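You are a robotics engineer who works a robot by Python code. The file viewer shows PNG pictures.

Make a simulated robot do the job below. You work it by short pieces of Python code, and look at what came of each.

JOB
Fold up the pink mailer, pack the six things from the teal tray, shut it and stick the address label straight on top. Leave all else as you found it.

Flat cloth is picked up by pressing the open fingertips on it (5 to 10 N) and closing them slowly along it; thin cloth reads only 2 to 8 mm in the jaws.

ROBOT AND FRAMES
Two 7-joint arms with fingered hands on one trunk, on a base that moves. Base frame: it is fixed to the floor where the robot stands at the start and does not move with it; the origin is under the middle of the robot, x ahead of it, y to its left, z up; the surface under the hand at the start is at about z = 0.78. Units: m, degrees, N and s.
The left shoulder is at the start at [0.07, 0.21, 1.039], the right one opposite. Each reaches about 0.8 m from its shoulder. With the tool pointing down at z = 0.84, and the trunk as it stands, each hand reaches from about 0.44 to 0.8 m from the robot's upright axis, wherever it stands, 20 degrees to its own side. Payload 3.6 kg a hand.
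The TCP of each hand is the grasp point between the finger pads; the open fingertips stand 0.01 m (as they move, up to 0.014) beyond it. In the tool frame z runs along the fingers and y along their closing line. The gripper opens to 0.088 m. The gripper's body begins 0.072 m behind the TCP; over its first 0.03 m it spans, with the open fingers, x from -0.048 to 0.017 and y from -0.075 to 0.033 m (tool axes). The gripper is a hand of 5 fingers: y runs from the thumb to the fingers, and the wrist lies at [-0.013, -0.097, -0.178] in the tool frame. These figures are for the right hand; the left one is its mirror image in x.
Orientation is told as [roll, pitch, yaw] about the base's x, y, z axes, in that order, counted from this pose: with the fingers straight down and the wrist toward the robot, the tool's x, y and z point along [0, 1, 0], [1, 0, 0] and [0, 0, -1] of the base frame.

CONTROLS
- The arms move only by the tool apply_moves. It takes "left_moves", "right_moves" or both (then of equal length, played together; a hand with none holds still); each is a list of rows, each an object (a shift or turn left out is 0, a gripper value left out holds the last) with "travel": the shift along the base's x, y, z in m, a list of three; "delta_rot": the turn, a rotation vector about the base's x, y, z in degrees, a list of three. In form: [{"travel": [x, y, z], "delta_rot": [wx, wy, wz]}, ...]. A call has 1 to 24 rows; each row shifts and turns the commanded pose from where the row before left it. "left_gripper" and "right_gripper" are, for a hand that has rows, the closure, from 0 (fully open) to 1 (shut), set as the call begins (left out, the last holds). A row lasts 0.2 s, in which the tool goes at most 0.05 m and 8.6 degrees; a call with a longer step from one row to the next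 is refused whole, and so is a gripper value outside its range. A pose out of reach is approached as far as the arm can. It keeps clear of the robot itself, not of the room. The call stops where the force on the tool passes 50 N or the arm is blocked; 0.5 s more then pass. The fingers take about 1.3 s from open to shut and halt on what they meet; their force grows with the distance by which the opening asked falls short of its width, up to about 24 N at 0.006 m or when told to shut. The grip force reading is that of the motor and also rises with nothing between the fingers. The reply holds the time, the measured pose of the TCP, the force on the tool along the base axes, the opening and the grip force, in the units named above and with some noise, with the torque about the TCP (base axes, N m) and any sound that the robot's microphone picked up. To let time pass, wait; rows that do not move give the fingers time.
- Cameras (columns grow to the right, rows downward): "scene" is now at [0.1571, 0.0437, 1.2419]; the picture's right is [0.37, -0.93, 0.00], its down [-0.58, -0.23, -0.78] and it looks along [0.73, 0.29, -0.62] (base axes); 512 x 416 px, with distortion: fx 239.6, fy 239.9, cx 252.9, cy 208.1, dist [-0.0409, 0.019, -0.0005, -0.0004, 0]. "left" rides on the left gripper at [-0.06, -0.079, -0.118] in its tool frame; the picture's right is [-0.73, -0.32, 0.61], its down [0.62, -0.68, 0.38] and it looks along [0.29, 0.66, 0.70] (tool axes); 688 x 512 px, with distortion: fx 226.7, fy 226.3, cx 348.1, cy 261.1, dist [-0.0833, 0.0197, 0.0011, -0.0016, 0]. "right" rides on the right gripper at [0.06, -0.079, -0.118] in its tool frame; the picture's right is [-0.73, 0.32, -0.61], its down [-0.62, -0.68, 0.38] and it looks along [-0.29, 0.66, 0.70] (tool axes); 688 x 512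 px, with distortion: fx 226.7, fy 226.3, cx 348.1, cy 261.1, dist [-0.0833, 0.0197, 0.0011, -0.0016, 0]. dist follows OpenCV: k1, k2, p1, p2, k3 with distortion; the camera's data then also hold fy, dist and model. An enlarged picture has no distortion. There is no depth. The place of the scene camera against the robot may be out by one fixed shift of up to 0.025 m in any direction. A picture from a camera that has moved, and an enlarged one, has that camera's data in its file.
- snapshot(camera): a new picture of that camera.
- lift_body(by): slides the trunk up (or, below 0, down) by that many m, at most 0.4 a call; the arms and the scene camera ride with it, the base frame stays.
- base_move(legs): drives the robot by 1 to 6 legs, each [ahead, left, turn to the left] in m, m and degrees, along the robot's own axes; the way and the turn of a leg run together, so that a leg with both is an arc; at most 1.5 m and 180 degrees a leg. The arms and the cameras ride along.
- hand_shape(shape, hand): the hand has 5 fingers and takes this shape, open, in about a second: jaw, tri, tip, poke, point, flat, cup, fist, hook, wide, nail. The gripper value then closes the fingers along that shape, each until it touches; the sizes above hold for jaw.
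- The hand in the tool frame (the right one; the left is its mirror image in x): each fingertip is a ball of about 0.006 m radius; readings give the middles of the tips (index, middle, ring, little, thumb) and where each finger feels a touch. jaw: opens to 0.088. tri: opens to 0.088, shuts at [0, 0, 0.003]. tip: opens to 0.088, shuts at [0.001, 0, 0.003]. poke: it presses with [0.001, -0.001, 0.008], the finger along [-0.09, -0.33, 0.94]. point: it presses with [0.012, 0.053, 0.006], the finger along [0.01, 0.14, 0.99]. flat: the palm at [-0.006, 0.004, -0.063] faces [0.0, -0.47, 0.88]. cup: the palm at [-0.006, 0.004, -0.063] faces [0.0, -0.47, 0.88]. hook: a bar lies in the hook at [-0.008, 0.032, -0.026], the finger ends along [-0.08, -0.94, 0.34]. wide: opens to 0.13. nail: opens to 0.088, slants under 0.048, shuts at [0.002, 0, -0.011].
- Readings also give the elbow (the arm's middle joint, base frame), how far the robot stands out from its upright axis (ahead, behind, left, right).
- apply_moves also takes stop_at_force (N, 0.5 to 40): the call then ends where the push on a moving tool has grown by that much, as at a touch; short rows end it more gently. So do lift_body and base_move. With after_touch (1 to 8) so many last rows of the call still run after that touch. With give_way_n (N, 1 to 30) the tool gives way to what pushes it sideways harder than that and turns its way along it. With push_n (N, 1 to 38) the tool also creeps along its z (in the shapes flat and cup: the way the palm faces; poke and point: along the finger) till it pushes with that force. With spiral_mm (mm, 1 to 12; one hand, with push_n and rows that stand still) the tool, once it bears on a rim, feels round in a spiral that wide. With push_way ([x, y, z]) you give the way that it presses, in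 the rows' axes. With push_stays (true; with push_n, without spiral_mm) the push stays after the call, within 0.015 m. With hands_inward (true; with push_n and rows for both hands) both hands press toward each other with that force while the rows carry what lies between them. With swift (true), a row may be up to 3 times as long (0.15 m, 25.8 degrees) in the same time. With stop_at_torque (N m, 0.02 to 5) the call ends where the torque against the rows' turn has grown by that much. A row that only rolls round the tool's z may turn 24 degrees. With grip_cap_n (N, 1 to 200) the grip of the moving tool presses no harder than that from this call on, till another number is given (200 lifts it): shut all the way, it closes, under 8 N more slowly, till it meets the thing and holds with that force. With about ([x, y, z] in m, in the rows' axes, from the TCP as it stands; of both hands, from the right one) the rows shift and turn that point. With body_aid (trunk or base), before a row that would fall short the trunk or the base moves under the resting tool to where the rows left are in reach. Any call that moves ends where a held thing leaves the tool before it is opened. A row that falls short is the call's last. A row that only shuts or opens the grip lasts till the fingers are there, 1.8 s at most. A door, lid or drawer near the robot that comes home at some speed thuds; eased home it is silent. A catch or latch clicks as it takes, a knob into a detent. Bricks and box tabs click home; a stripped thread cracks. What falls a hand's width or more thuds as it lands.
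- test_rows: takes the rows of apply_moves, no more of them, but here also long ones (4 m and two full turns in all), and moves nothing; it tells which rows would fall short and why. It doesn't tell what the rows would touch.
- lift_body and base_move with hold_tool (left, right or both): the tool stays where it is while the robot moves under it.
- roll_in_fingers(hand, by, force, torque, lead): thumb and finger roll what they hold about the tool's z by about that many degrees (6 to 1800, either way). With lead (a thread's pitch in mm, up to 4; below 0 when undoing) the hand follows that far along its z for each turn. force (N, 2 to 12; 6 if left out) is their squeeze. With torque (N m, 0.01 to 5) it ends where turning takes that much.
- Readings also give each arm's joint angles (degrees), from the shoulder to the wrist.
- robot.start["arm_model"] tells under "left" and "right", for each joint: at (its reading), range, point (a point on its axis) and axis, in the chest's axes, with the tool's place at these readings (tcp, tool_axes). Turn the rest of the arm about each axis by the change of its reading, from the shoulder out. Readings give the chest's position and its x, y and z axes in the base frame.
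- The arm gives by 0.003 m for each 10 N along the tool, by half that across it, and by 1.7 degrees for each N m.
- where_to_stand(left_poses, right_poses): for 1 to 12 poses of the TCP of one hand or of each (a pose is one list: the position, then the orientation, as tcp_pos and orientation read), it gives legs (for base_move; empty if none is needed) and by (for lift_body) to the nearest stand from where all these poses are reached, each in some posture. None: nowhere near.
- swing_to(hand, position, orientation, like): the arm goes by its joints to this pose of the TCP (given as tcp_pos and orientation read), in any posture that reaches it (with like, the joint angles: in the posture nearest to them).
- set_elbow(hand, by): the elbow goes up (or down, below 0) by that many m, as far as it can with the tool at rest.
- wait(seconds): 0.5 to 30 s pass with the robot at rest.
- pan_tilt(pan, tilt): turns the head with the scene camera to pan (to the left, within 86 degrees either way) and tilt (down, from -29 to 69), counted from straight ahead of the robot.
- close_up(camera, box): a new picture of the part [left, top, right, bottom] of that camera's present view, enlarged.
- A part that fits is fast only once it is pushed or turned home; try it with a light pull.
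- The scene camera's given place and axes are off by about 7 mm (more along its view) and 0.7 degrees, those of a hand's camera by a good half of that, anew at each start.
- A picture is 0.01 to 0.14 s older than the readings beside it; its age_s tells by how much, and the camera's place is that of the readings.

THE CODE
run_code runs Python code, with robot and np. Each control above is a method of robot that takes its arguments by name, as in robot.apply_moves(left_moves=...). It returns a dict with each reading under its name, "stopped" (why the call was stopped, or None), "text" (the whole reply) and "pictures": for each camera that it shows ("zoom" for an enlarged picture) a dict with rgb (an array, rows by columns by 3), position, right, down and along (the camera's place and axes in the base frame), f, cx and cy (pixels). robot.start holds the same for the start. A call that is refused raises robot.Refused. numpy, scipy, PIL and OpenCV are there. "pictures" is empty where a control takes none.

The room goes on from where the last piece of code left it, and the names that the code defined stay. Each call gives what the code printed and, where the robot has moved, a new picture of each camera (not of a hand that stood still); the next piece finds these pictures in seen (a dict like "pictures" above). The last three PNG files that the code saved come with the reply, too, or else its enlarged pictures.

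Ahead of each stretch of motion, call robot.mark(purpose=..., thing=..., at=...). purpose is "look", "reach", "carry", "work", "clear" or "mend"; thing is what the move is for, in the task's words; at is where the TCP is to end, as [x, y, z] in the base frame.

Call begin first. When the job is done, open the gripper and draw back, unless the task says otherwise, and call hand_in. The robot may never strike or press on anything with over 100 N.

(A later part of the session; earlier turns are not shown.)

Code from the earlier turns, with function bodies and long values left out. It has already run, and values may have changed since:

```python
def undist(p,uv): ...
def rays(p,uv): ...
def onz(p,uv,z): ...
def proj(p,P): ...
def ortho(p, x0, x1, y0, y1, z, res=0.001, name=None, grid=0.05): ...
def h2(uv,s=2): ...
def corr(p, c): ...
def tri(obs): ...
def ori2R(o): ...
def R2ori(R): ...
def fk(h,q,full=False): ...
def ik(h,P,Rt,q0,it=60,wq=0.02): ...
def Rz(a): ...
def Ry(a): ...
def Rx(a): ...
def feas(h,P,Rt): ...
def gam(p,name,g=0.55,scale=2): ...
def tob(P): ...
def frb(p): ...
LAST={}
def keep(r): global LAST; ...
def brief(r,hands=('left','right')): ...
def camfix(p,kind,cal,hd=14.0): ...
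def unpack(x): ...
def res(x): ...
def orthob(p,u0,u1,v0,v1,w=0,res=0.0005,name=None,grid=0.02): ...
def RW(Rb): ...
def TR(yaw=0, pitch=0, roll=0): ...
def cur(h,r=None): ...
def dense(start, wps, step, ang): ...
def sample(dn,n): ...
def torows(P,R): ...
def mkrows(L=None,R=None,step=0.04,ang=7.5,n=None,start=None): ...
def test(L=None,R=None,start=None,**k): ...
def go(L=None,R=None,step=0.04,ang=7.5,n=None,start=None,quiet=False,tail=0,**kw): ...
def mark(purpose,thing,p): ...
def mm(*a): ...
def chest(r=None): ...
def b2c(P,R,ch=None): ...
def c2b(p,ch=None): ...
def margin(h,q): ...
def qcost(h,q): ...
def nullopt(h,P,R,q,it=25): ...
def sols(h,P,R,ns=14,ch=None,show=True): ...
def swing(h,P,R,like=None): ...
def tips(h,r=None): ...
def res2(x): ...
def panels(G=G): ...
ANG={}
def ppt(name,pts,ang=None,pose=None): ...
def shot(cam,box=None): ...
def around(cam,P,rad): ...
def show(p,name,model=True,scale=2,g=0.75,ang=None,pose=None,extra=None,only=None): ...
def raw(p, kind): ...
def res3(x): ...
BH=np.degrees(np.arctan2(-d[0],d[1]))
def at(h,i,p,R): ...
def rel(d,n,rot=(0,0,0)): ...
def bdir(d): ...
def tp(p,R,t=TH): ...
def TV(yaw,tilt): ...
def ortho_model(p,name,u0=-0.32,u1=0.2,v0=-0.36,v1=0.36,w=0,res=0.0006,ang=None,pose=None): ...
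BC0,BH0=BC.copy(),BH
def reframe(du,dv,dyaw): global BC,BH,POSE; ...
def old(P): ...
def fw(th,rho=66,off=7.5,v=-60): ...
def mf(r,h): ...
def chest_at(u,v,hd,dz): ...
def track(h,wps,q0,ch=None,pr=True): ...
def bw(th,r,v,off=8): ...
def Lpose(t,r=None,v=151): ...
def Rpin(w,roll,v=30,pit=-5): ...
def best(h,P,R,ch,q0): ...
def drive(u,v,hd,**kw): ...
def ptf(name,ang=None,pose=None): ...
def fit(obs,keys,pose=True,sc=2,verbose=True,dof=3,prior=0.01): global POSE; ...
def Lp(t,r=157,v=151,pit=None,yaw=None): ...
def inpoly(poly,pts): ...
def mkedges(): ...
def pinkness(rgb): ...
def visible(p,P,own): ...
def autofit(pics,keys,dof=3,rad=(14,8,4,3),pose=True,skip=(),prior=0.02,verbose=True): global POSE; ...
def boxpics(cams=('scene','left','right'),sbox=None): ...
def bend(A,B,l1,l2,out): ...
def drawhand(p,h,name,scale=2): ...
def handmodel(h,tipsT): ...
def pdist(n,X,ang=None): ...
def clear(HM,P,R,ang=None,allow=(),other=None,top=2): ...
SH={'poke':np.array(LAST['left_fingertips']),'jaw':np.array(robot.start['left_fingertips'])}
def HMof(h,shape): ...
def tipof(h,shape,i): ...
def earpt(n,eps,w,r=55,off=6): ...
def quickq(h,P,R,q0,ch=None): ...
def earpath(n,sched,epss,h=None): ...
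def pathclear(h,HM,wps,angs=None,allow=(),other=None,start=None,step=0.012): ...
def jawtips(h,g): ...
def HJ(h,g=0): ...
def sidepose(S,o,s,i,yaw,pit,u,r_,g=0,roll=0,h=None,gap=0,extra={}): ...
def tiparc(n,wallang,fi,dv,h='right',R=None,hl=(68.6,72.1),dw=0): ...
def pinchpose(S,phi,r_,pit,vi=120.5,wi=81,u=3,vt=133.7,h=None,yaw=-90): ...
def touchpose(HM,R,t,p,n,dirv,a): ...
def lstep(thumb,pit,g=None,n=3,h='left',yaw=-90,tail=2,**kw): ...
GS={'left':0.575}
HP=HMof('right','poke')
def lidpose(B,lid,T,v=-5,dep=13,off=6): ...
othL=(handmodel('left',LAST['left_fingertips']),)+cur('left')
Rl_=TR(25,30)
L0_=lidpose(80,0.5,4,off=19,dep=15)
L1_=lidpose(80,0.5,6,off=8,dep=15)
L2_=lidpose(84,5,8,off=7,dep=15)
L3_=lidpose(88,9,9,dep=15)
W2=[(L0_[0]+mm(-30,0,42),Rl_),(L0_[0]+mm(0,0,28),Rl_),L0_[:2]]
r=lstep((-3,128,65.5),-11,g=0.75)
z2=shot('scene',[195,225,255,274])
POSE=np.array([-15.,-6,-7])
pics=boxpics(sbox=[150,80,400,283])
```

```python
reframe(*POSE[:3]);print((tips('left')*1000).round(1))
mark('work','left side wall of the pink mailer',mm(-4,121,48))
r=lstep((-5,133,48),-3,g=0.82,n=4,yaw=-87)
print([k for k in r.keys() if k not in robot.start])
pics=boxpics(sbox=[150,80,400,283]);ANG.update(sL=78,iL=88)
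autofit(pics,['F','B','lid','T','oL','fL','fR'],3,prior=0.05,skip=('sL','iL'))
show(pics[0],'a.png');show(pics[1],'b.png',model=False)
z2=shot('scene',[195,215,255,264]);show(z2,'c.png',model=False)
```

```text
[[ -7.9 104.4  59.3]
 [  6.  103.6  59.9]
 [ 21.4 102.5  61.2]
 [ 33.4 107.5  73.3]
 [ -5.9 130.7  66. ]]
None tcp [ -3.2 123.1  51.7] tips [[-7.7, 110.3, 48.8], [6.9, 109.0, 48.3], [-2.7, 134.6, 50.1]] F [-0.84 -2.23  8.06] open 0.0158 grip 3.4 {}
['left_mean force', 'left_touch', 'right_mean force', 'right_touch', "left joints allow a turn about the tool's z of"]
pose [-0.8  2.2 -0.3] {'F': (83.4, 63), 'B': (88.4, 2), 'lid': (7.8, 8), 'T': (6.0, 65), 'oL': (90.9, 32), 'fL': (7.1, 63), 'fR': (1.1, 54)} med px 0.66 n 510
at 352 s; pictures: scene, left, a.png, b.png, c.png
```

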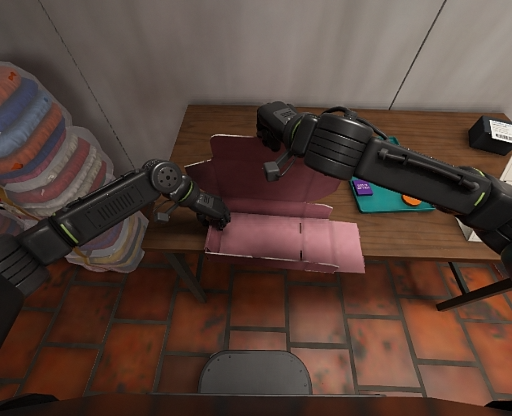

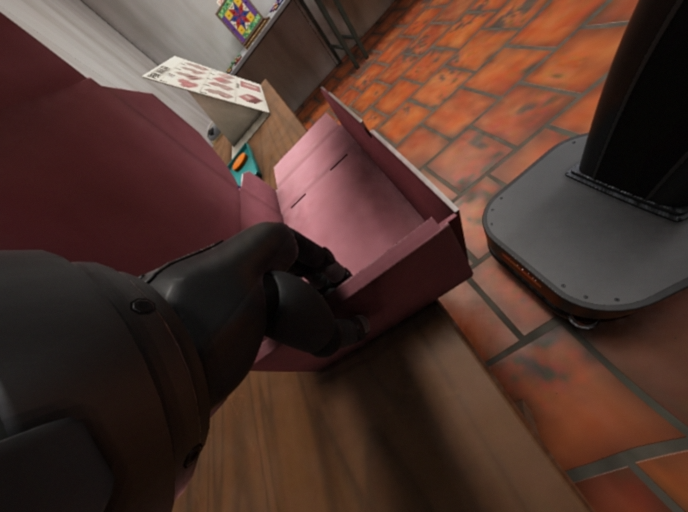

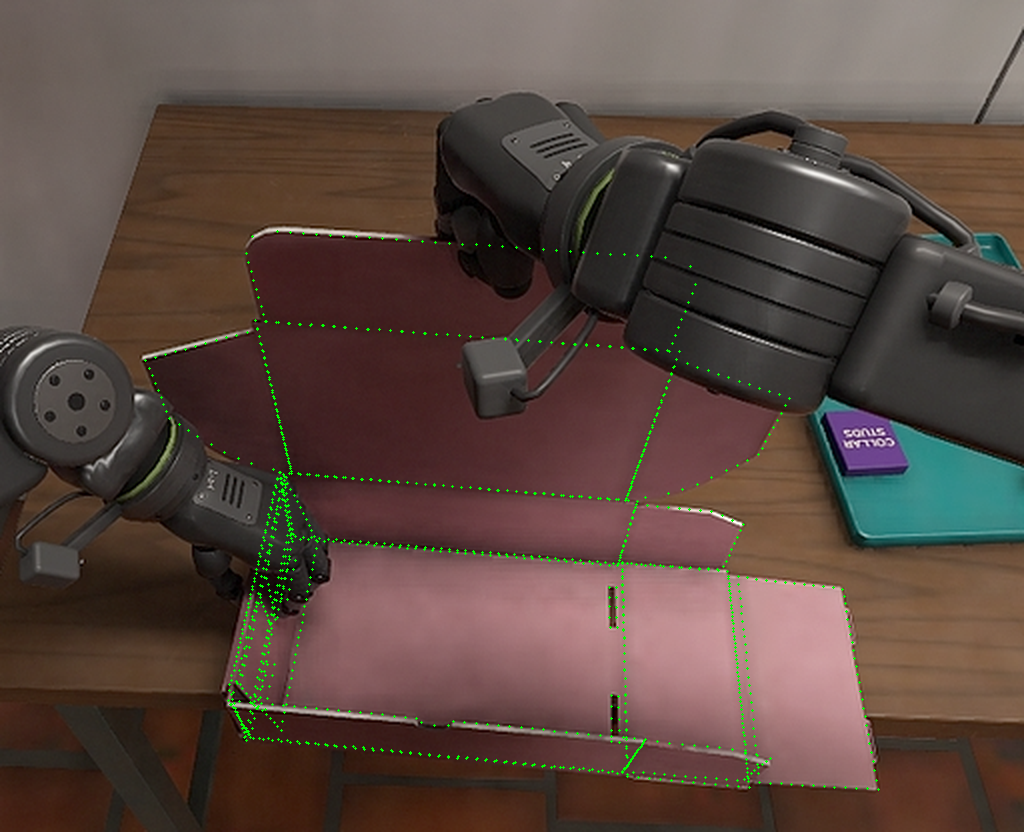

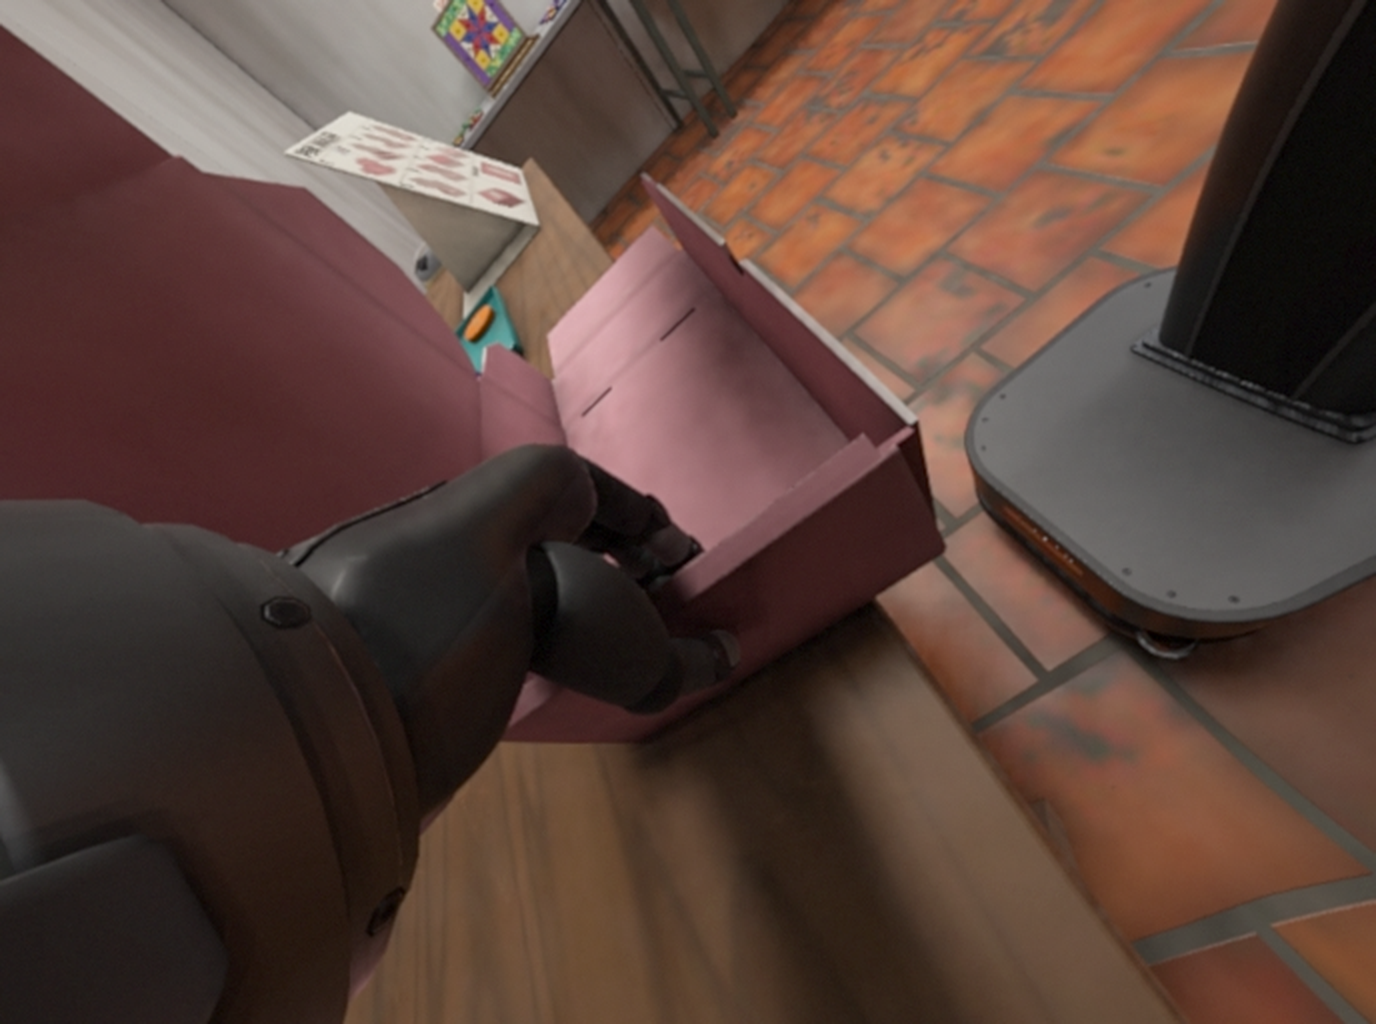

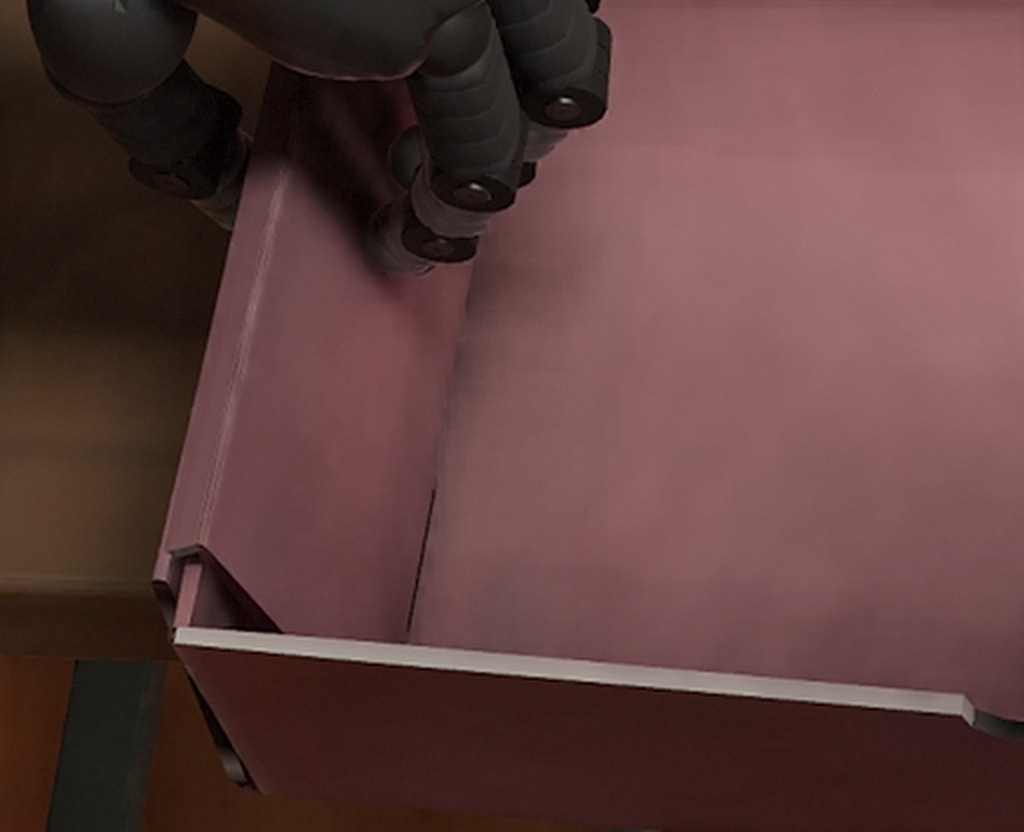

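```python
reframe(*POSE[:3]);print((tips('left')*1000).round(1))
P,R=cur('left')
mark('work','left side wall of the pink mailer',P+mm(0,1,-4))
r=go(L=[(mm(P[0]*1000,122.5,P[2]*1000-3),TR(-89,-1))],n=3,tail=3,left_gripper=1.0,grip_cap_n=22);GS['left']=1
print(r['text'][:1500]);print((tips('left')*1000).round(1))
pics=boxpics(sbox=[150,80,400,283]);ANG.update(sL=88,iL=90)
autofit(pics,['F','B','lid','T','oL','fL','fR'],3,prior=0.05,skip=('sL','iL'))
z2=shot('scene',[195,215,255,264]);show(z2,'c.png',model=False)
```

```text
[[ -7.5 108.1  48.8]
 [  7.1 106.9  48.3]
 [ 21.6 104.2  51.6]
 [ 33.5 110.2  62.2]
 [ -2.6 132.4  50.1]]
t 354.0 stopped: None base [-0.2095, 0.4237, 18.6]
  left uvw [ -7.  123.9  48.9] ori [0.0, 1.3, -75.8] F [-2.2 -0.3  6.4] open 0.0092 grip 22.0 q [42.9, 39.6, -60.7, 89.2, 86.2, -65.0, -60.7]
    left_mean force : [-1.28, -1.34, 5.37]
    left_touch : [[-0.0049, 0.0072, 0.003], [0.0094, 0.007, 0.002], None, [0.0359, 0.0078, -0.0104], [-0.0005, -0.002, 0.0004]]
    right_mean force : [0.4, -0.17, -0.04]
    right_touch : [[0.0068, 0.0015, -0.0152], None, None, None, None]
    left joints allow a turn about the tool's z of : [120.0, -90.0]
time_s: 354.0
left_tcp_pos: [0.1957, 0.6839, 0.8316]
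left_orientation: [0.0, 1.3, -75.8]
left_wrist_force: [-2.1, -0.8, 6.4]
left_mean force: [-1.28, -1.34, 5.37]
left_moment: [0.0, 0.07, -0.07]
left_opening: 0.0092
left_finger_force: 22.0
left_shape: jaw
left_fingertips: [[-0.004, 0.0103, 0.0023], [0.0093, 0.0111, 0.0022], [0.023, 0.0125, -0.001], [0.036, 0.0127, -0.0106], [0.0006, -0.0065, 0.0009]]
left_touch: [[-0.0049, 0.0072, 0.003], [0.0094, 0.007, 0.002], -, [0.0359, 0.0078, -0.0104], [-0.0005, -0.002, 0.0004]]
left_joint angles: [42.9, 39.6, -60.7, 89.2, 86.2, -65.0, -60.7]
left_elbow: [-0.0882, 0.8722, 1.0532]
right_tcp_pos: [0.2936, 0.5885, 1.078]
right_orientation: [-0.1, -29.8, 45.8]
right_wrist_force: [-0.3, -0.1, 0.1]
right_mean force: [0.4, -0.17, -0.04]
right_moment: [-0.02, 0.05, 0.02]
right_opening: 0.0001
right_finger_force: 0.1
right_shape: poke
right_fingertips: [[0.0017, 0.001, 0.0028], [-0.0082, -0.0036, -0.0394], [-0.0204, -0.0057, -0.0455], [-0.0325, -0.007, -0.052], [0.0057, -0.0029, -0.0352]]
right_touch: [[0.0068, 0.0015, -0.0152], -, -, -, -]
right_joint angles: [62.5, 36.0, -68.5, 123.6, 18.9, -65.2, 58.8]
right_elbow: [0.201, 0.1733, 1.1151]
left joints allow a turn about the tool's z of: [120.0, -90.0]
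trunk travel left (down, up): [-0.763, 0.177]
robot x, y, heading: [-0.2095, 0.4237, 18.6]
stands out: [0.556, 0.267, 0.464, 0.438]
chest position: [-0.2068, 0.4248, 1.2277]
chest axes: [[0.9496, 0.3136, -0.0019], [-0.3136, 0.9496, 0.0], [0.0018,
[[-10.8 113.6  46.3]
 [  2.5 113.   46.4]
 [ 16.2 111.8  49.6]
 [ 29.2 111.5  59.2]
 [ -6.5 130.4  48.1]]
pose [-6.3 -1.  -1.4] {'F': (84.4, 61), 'B': (88.2, 3), 'lid': (7.1, 8), 'T': (5.8, 57), 'oL': (91.0, 28), 'fL': (7.1, 66), 'fR': (-0.1, 56)} med px 0.78 n 510
at 354 s; pictures: scene, left, c.png
```

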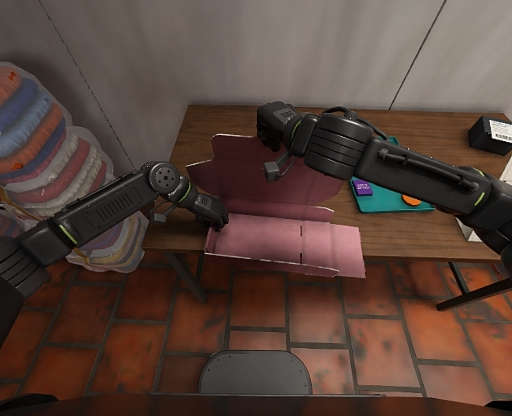

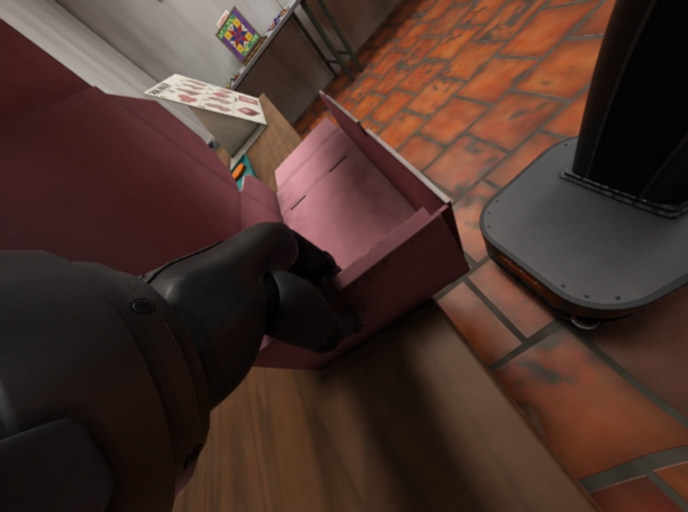

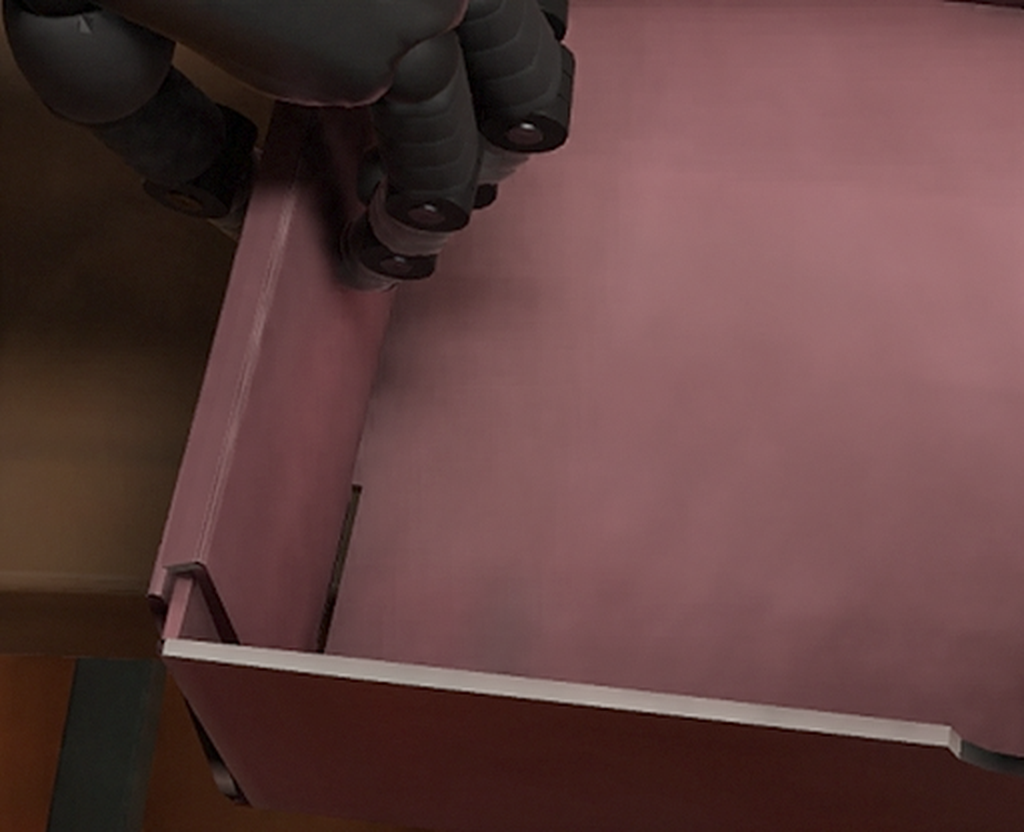

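```python
print(r['text'][1450:])
reframe(*POSE[:3])
z2=around('scene',mm(-45,118,10),14);show(z2,'a.png',model=False,g=0.55)
z3=around('left',mm(-80,122,76),30);show(z3,'b.png',model=False,g=0.55)
z4=around('right',mm(-10,118,30),70);show(z4,'c.png',model=False,g=0.55)
```

```text
0.3136, -0.0019], [-0.3136, 0.9496, 0.0], [0.0018, 0.0006, 1.0]]
head pan, tilt: [0.1, 54.9]
at 354 s; pictures: a.png, b.png, c.png
```

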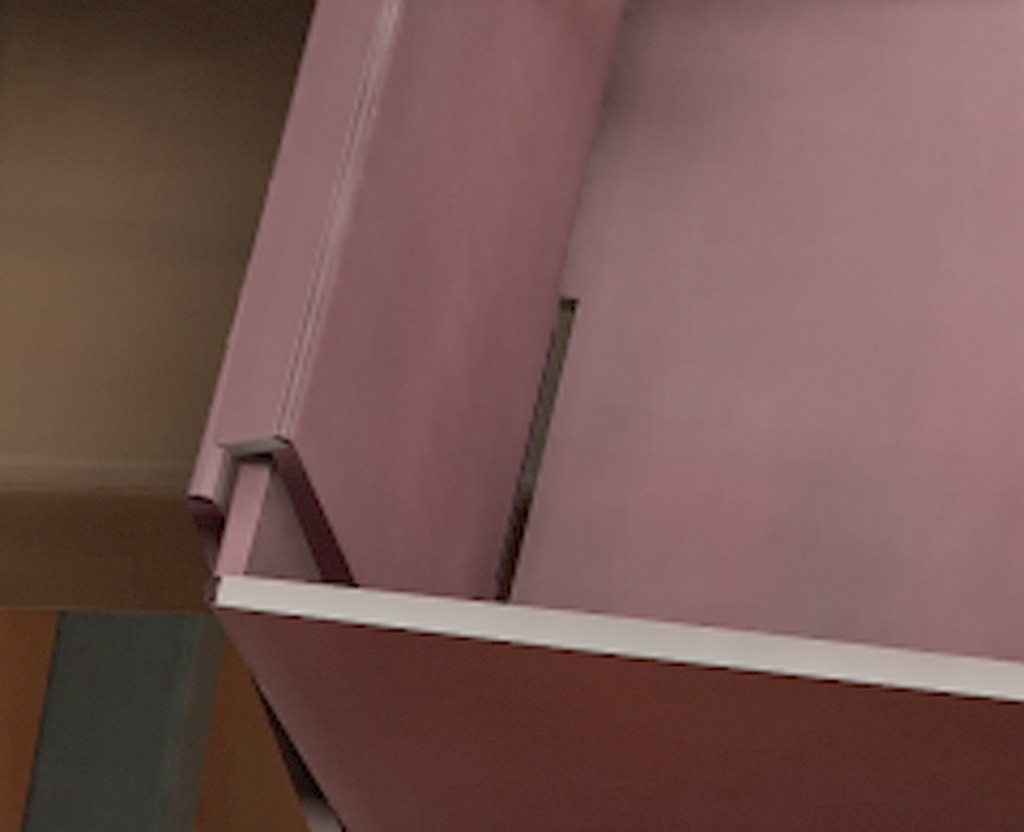

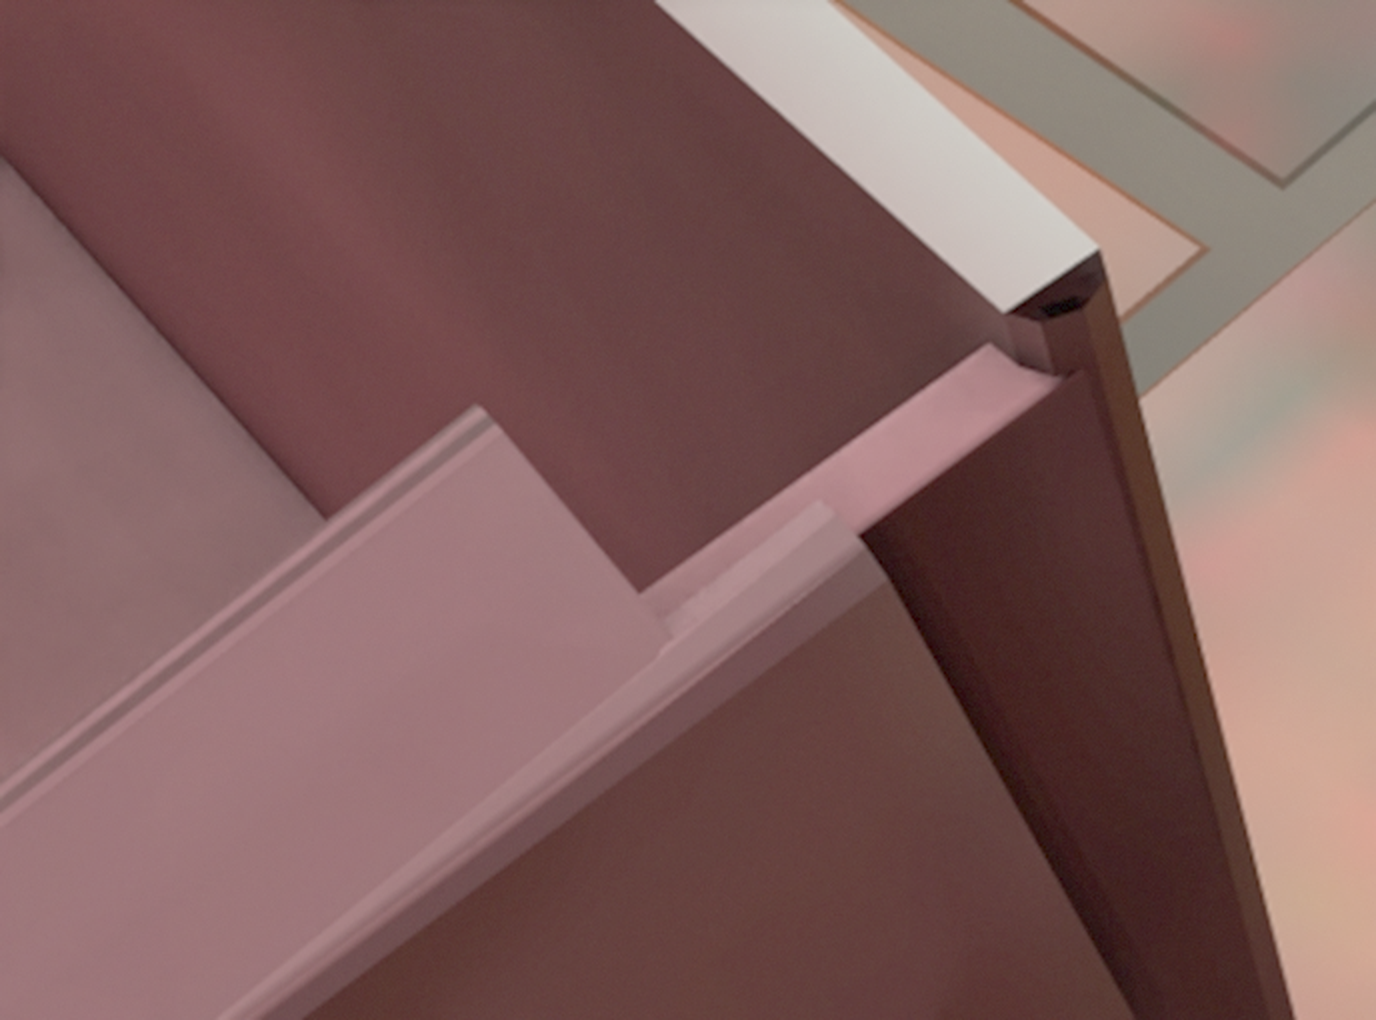

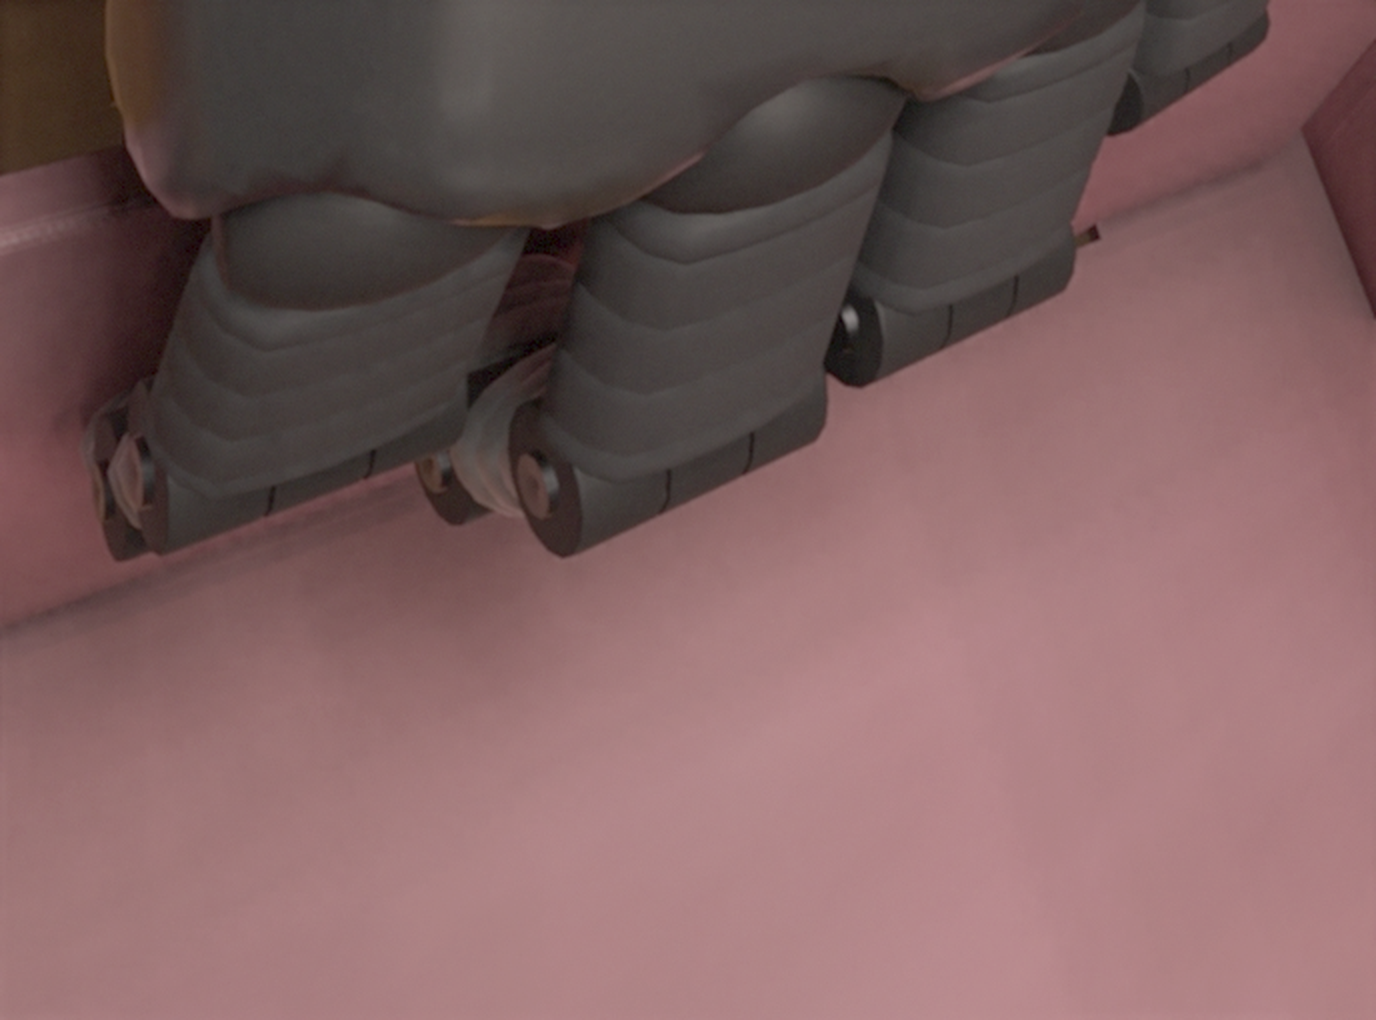

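```python
def fromold(u,v,w=0): return tob(np.array([u,v,w])/1000@Rz(BH0).T+BC0)
def edge_u(v):
    a=fromold(-252,0);b=fromold(-252-300*np.tan(np.radians(1.5)),300);return 1000*(a[0]+(b[0]-a[0])*(v/1000-a[1])/(b[1]-a[1]))
print('BH',BH,'centre old',(old(mm(0,0,0))*1000).round(0),'edge u at v=122,0,-122,-270',[round(edge_u(v)) for v in (122,0,-122,-270)])
x,y,h=LAST['robot x, y, heading'];print('robot',(tob([x,y,0])*1000).round(0),h-BH)
ANG.update(sL=65,iL=115,oL=90.5)
othL=(handmodel('left',LAST['left_fingertips']),)+cur('left');print((tips('left')*1000).round(1))
SH['poke']=np.array(LAST['right_fingertips'])*[-1,1,1];HP=HMof('right','poke');tp0=tipof('right','poke',0)
for u in (-30,-38):
  for yaw,pit,roll in ((45,20,0),(60,20,0),(75,20,0),(60,28,0),(75,20,-10),(75,20,10),(40,28,0)):
    R=TR(yaw,pit,roll);P,_=tp(mm(u,121,87.5),R,tp0)
    q=quickq('right',P,R,np.array([50,35,-90,100,30,-45,45.]))
    print(u,yaw,pit,roll,clear(HP,P,R,allow=[('t0','*')],other=othL,top=3),None if q is None else (q.round(0),margin('right',q).min().round(0)))
```

```text
BH 11.858877469288428 centre old [-217.  -28.    0.] edge u at v=122,0,-122,-270 [-45, -35, -25, -13]
robot [-454.  -47. -783.] 6.741122530711573
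[[ -7.4 114.5  46.3]
 [  6.  114.2  46.4]
 [ 19.7 113.3  49.6]
 [ 32.7 113.4  59.2]
 [ -3.4 131.4  48.1]]
-30 45 20 0 [(-15, 'f1', 'other palm'), (17, 'f0', 'iL'), (17, 'f0', 'sL')] (array([ 35.,  16., -74., 106.,  -2., -56.,  49.]), np.float64(25.0))
-30 60 20 0 [(-13, 'f1', 'other palm'), (17, 'f0', 'iL'), (17, 'f0', 'sL')] (array([ 42.,  21., -78., 104.,  16., -42.,  36.]), np.float64(39.0))
-30 75 20 0 [(-16, 'f2', 'other palm'), (17, 'f0', 'iL'), (17, 'f0', 'sL')] (array([ 48.,  22., -80.,  99.,  43., -32.,   9.]), np.float64(45.0))
-30 60 28 0 [(-12, 'f1', 'other palm'), (17, 'f0', 'iL'), (17, 'f0', 'sL')] (array([ 34.,  22., -72., 104.,   8., -34.,  34.]), np.float64(40.0))
-30 75 20 -10 [(-14, 'f2', 'other palm'), (16, 'f0', 'sL'), (17, 'f0', 'iL')] (array([ 42.,  21., -77., 103.,  23., -38.,  16.]), np.float64(41.0))
-30 75 20 10 [(-16, 'f1', 'other palm'), (17, 'f0', 'iL'), (17, 'f0', 'sL')] (array([ 59.,  23., -92.,  92.,  71., -21.,  -1.]), np.float64(46.0))
-30 40 28 0 [(-12, 'f1', 'other palm'), (14, 'f4', 'iL'), (14, 'f4', 'sL')] (array([ 21.,  13., -66., 106., -18., -51.,  48.]), np.float64(30.0))
-38 45 20 0 [(-8, 'f2', 'other palm'), (17, 'f0', 'iL'), (17, 'f0', 'sL')] (array([ 34.,  16., -75., 107.,  -3., -57.,  49.]), np.float64(24.0))
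-38 60 20 0 [(-12, 'f2', 'other palm'), (17, 'f0', 'iL'), (17, 'f0', 'sL')] (array([ 41.,  21., -78., 105.,  14., -43.,  37.]), np.float64(38.0))
-38 75 20 0 [(-14, 'f2', 'other palm'), (17, 'f0', 'iL'), (17, 'f0', 'sL')] (array([ 47.,  22., -80., 100.,  41., -33.,  10.]), np.float64(44.0))
-38 60 28 0 [(-8, 'f2', 'other palm'), (17, 'f0', 'iL'), (17, 'f0', 'sL')] (array([ 33.,  22., -72., 105.,   7., -35.,  35.]), np.float64(39.0))
-38 75 20 -10 [(-7, 'f2', 'other palm'), (16, 'f0', 'sL'), (17, 'f0', 'iL')] (array([ 41.,  21., -77., 104.,  21., -39.,  17.]), np.float64(40.0))
-38 75 20 10 [(-19, 'f2', 'other palm'), (17, 'f0', 'iL'), (17, 'f0', 'sL')] (array([ 57.,  23., -90.,  94.,  67., -23.,   0.]), np.float64(46.0))
-38 40 28 0 [(-4, 'f1', 'other palm'), (14, 'f4', 'iL'), (14, 'f4', 'sL')] (array([ 21.,  13., -66., 107., -19., -52.,  48.]), np.float64(29.0))
at 354 s; pictures: none, as the robot has not moved
```

```python
P,R=cur('left');print(P*1000)
R1=TR(-89,8)
HMl=handmodel('left',LAST['left_fingertips'])
for w in (30,24,18,14): print(w,clear(HMl,mm(-4,123,w),R1,allow=[('t0','*'),('t1','*'),('t2','*'),('t3','*'),('t4','oL'),('t4','eFL')],top=3))
Pt=mm(P[0]*1000,P[1]*1000-1.5,15)
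mark('work','left side wall of the pink mailer',Pt)
r=go(L=[(P*0.5+Pt*0.5,R1),(Pt,R1)],n=8,stop_at_force=22,tail=2)
print((tips('left')*1000).round(1));print(r['text'][-400:])
pics=boxpics(sbox=[150,80,400,283])
autofit(pics,['F','B','lid','T','oL','fL','fR'],3,prior=0.05,skip=('sL','iL'))
z2=around('scene',mm(-45,118,10),20);show(z2,'a.png',model=False,g=0.55)
```

```text
[ -3.77701397 124.85643875  48.8607356 ]
30 [(-5, 'f3', 'iL'), (-5, 'f3', 'sL'), (-1, 'f3', 'eBL')]
24 [(-5, 'f3', 'iL'), (-5, 'f3', 'sL'), (-2, 'f3', 'eBL')]
18 [(-7, 'palm', 'iL'), (-7, 'palm', 'sL'), (-2, 'f3', 'eBL')]
14 [(-11, 'palm', 'iL'), (-11, 'palm', 'sL'), (-5, 'palm', 'oL')]
t 356.9 stopped: stopped in row 10 (left hand): the force on the tool changed by as much as was asked; the commanded pose now lies on the row's line, as far along as the tool got base [-0.2095, 0.4236, 18.6]
  left uvw [ -0.4 125.4  25.7] ori [0.6, -7.6, -77.5] F [-1.7  0.1  4.9] open 0.0114 grip 21.9 q [38.1, 37.7, -56.2, 81.0, 95.6, -63.3, -75.9]
    left_mean force : [-1.5, 5.37, 26.64]
    left_touch : [[-0.0073, 0.006, 0.0023], [0.0089, 0.0056, 0.0013], [0.0225, 0.0067, -0.0014], [0.0407, 0.0136, -0.0533], [0.0008, -0.0036, 0.0014]]
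    right_mean force : [0.8, -0.13, -0.33]
    right_touch : [[0.0045, 0.0027, -0.0152], None, None, None, None]
    left joints allow a turn about the tool's z of : [110.0, -110.0]
    stopped in row 10 (left hand) : the force on the tool changed by as much as was asked; the commanded pose now lies on the row's line, as far along as the tool got
[[ -8.6 116.9  25. ]
 [  9.  115.   25.1]
 [ 22.3 113.9  27.6]
 [ 34.9 115.6  38.2]
 [ -0.6 131.   24.4]]
 y, heading: [-0.2095, 0.4236, 18.6]
stands out: [0.557, 0.267, 0.457, 0.438]
chest position: [-0.2065, 0.4251, 1.2273]
chest axes: [[0.9497, 0.3133, -0.0022], [-0.3133, 0.9497, -0.0001], [0.0021, 0.0008, 1.0]]
head pan, tilt: [0.1, 54.9]
stopped in row 10 (left hand): the force on the tool changed by as much as was asked; the commanded pose now lies on the row's line, as far along as the tool got
pose [ 1.3 -0.   0.2] {'F': (83.9, 59), 'B': (88.7, 2), 'lid': (6.0, 7), 'T': (6.5, 69), 'oL': (91.0, 21), 'fL': (6.1, 68), 'fR': (1.2, 55)} med px 0.64 n 521
at 357 s; pictures: scene, left, a.png
```

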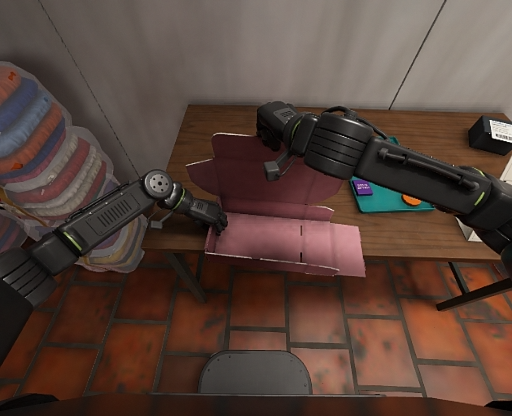

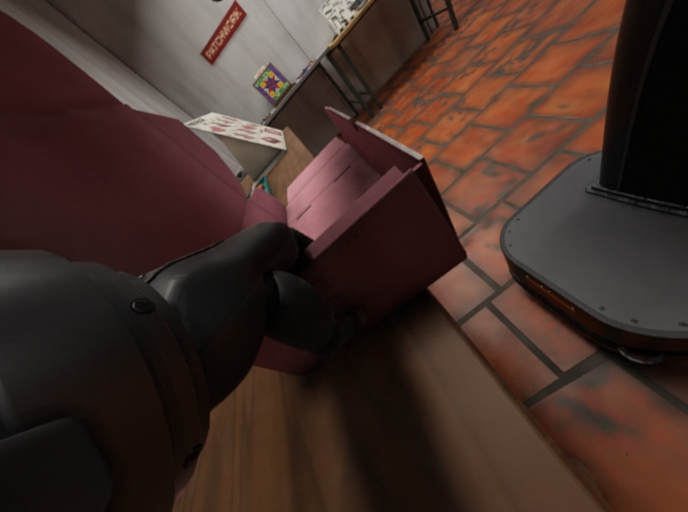

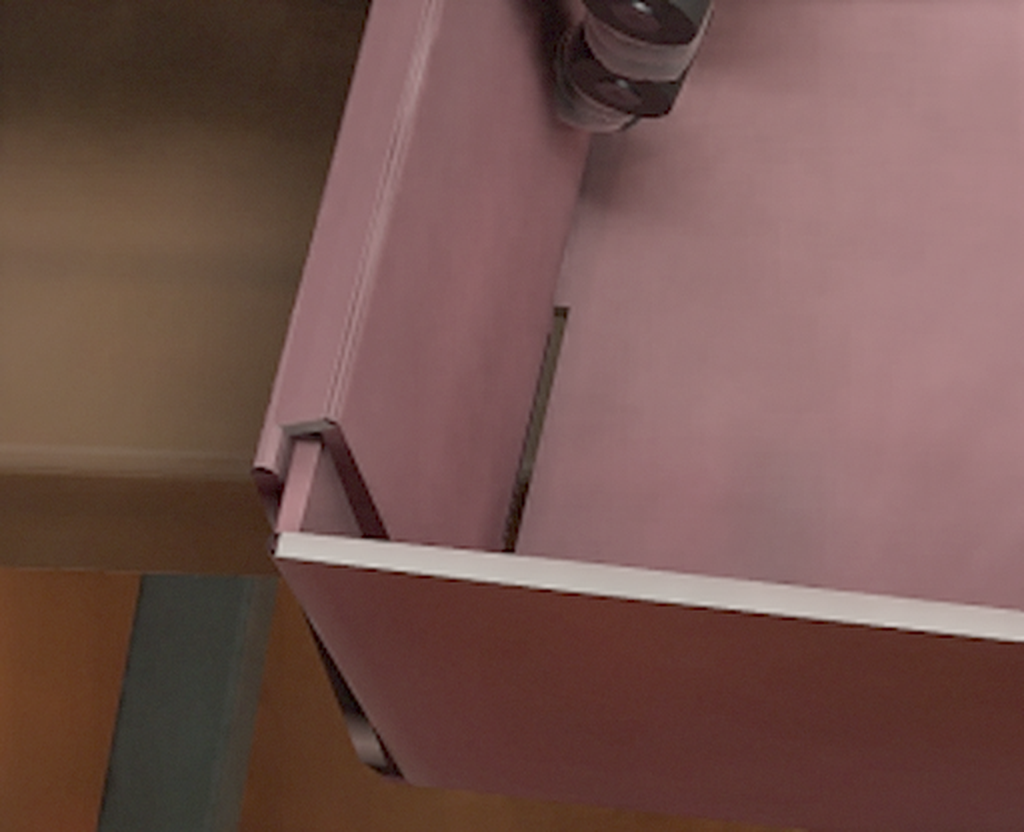

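```python
for p,d,nm,po in ((z3,(497-668,428-640),'left',np.zeros(3)),(z2,(330-287,421-430),'scene',POSE)):
    print(nm,'seen',np.degrees(np.arctan2(d[1],d[0])).round(1))
    for s_ in (55,65,75,85,95):
        a=dict(ANG,sL=s_,oL=91);q=proj(p,frb(ppt('sL',[(-78.5,204,-2.8),(-78.5,211,-2.8)],a,po)))*2;e=q[1]-q[0];print('   ',s_,np.degrees(np.arctan2(e[1],e[0])).round(1),np.linalg.norm(e).round(0),'seen len',np.hypot(*d).round(0))
z4=around('right',mm(30,118,5),32);show(z4,'c.png',model=False,g=0.5)
z5=around('left',mm(-70,122,76),40);show(z5,'b.png',model=False,g=0.5)
z6=around('right',mm(-50,118,5),32);show(z6,'a.png',model=False,g=0.5)
```

```text
left seen -128.9
    55 -129.2 308.0 seen len 272.0
    65 -130.2 297.0 seen len 272.0
    75 -131.3 277.0 seen len 272.0
    85 -132.5 249.0 seen len 272.0
    95 -134.1 215.0 seen len 272.0
scene seen -11.8
    55 -11.9 54.0 seen len 44.0
    65 -5.3 61.0 seen len 44.0
    75 0.1 67.0 seen len 44.0
    85 4.7 71.0 seen len 44.0
    95 8.9 73.0 seen len 44.0
at 357 s; pictures: c.png, b.png, a.png
```

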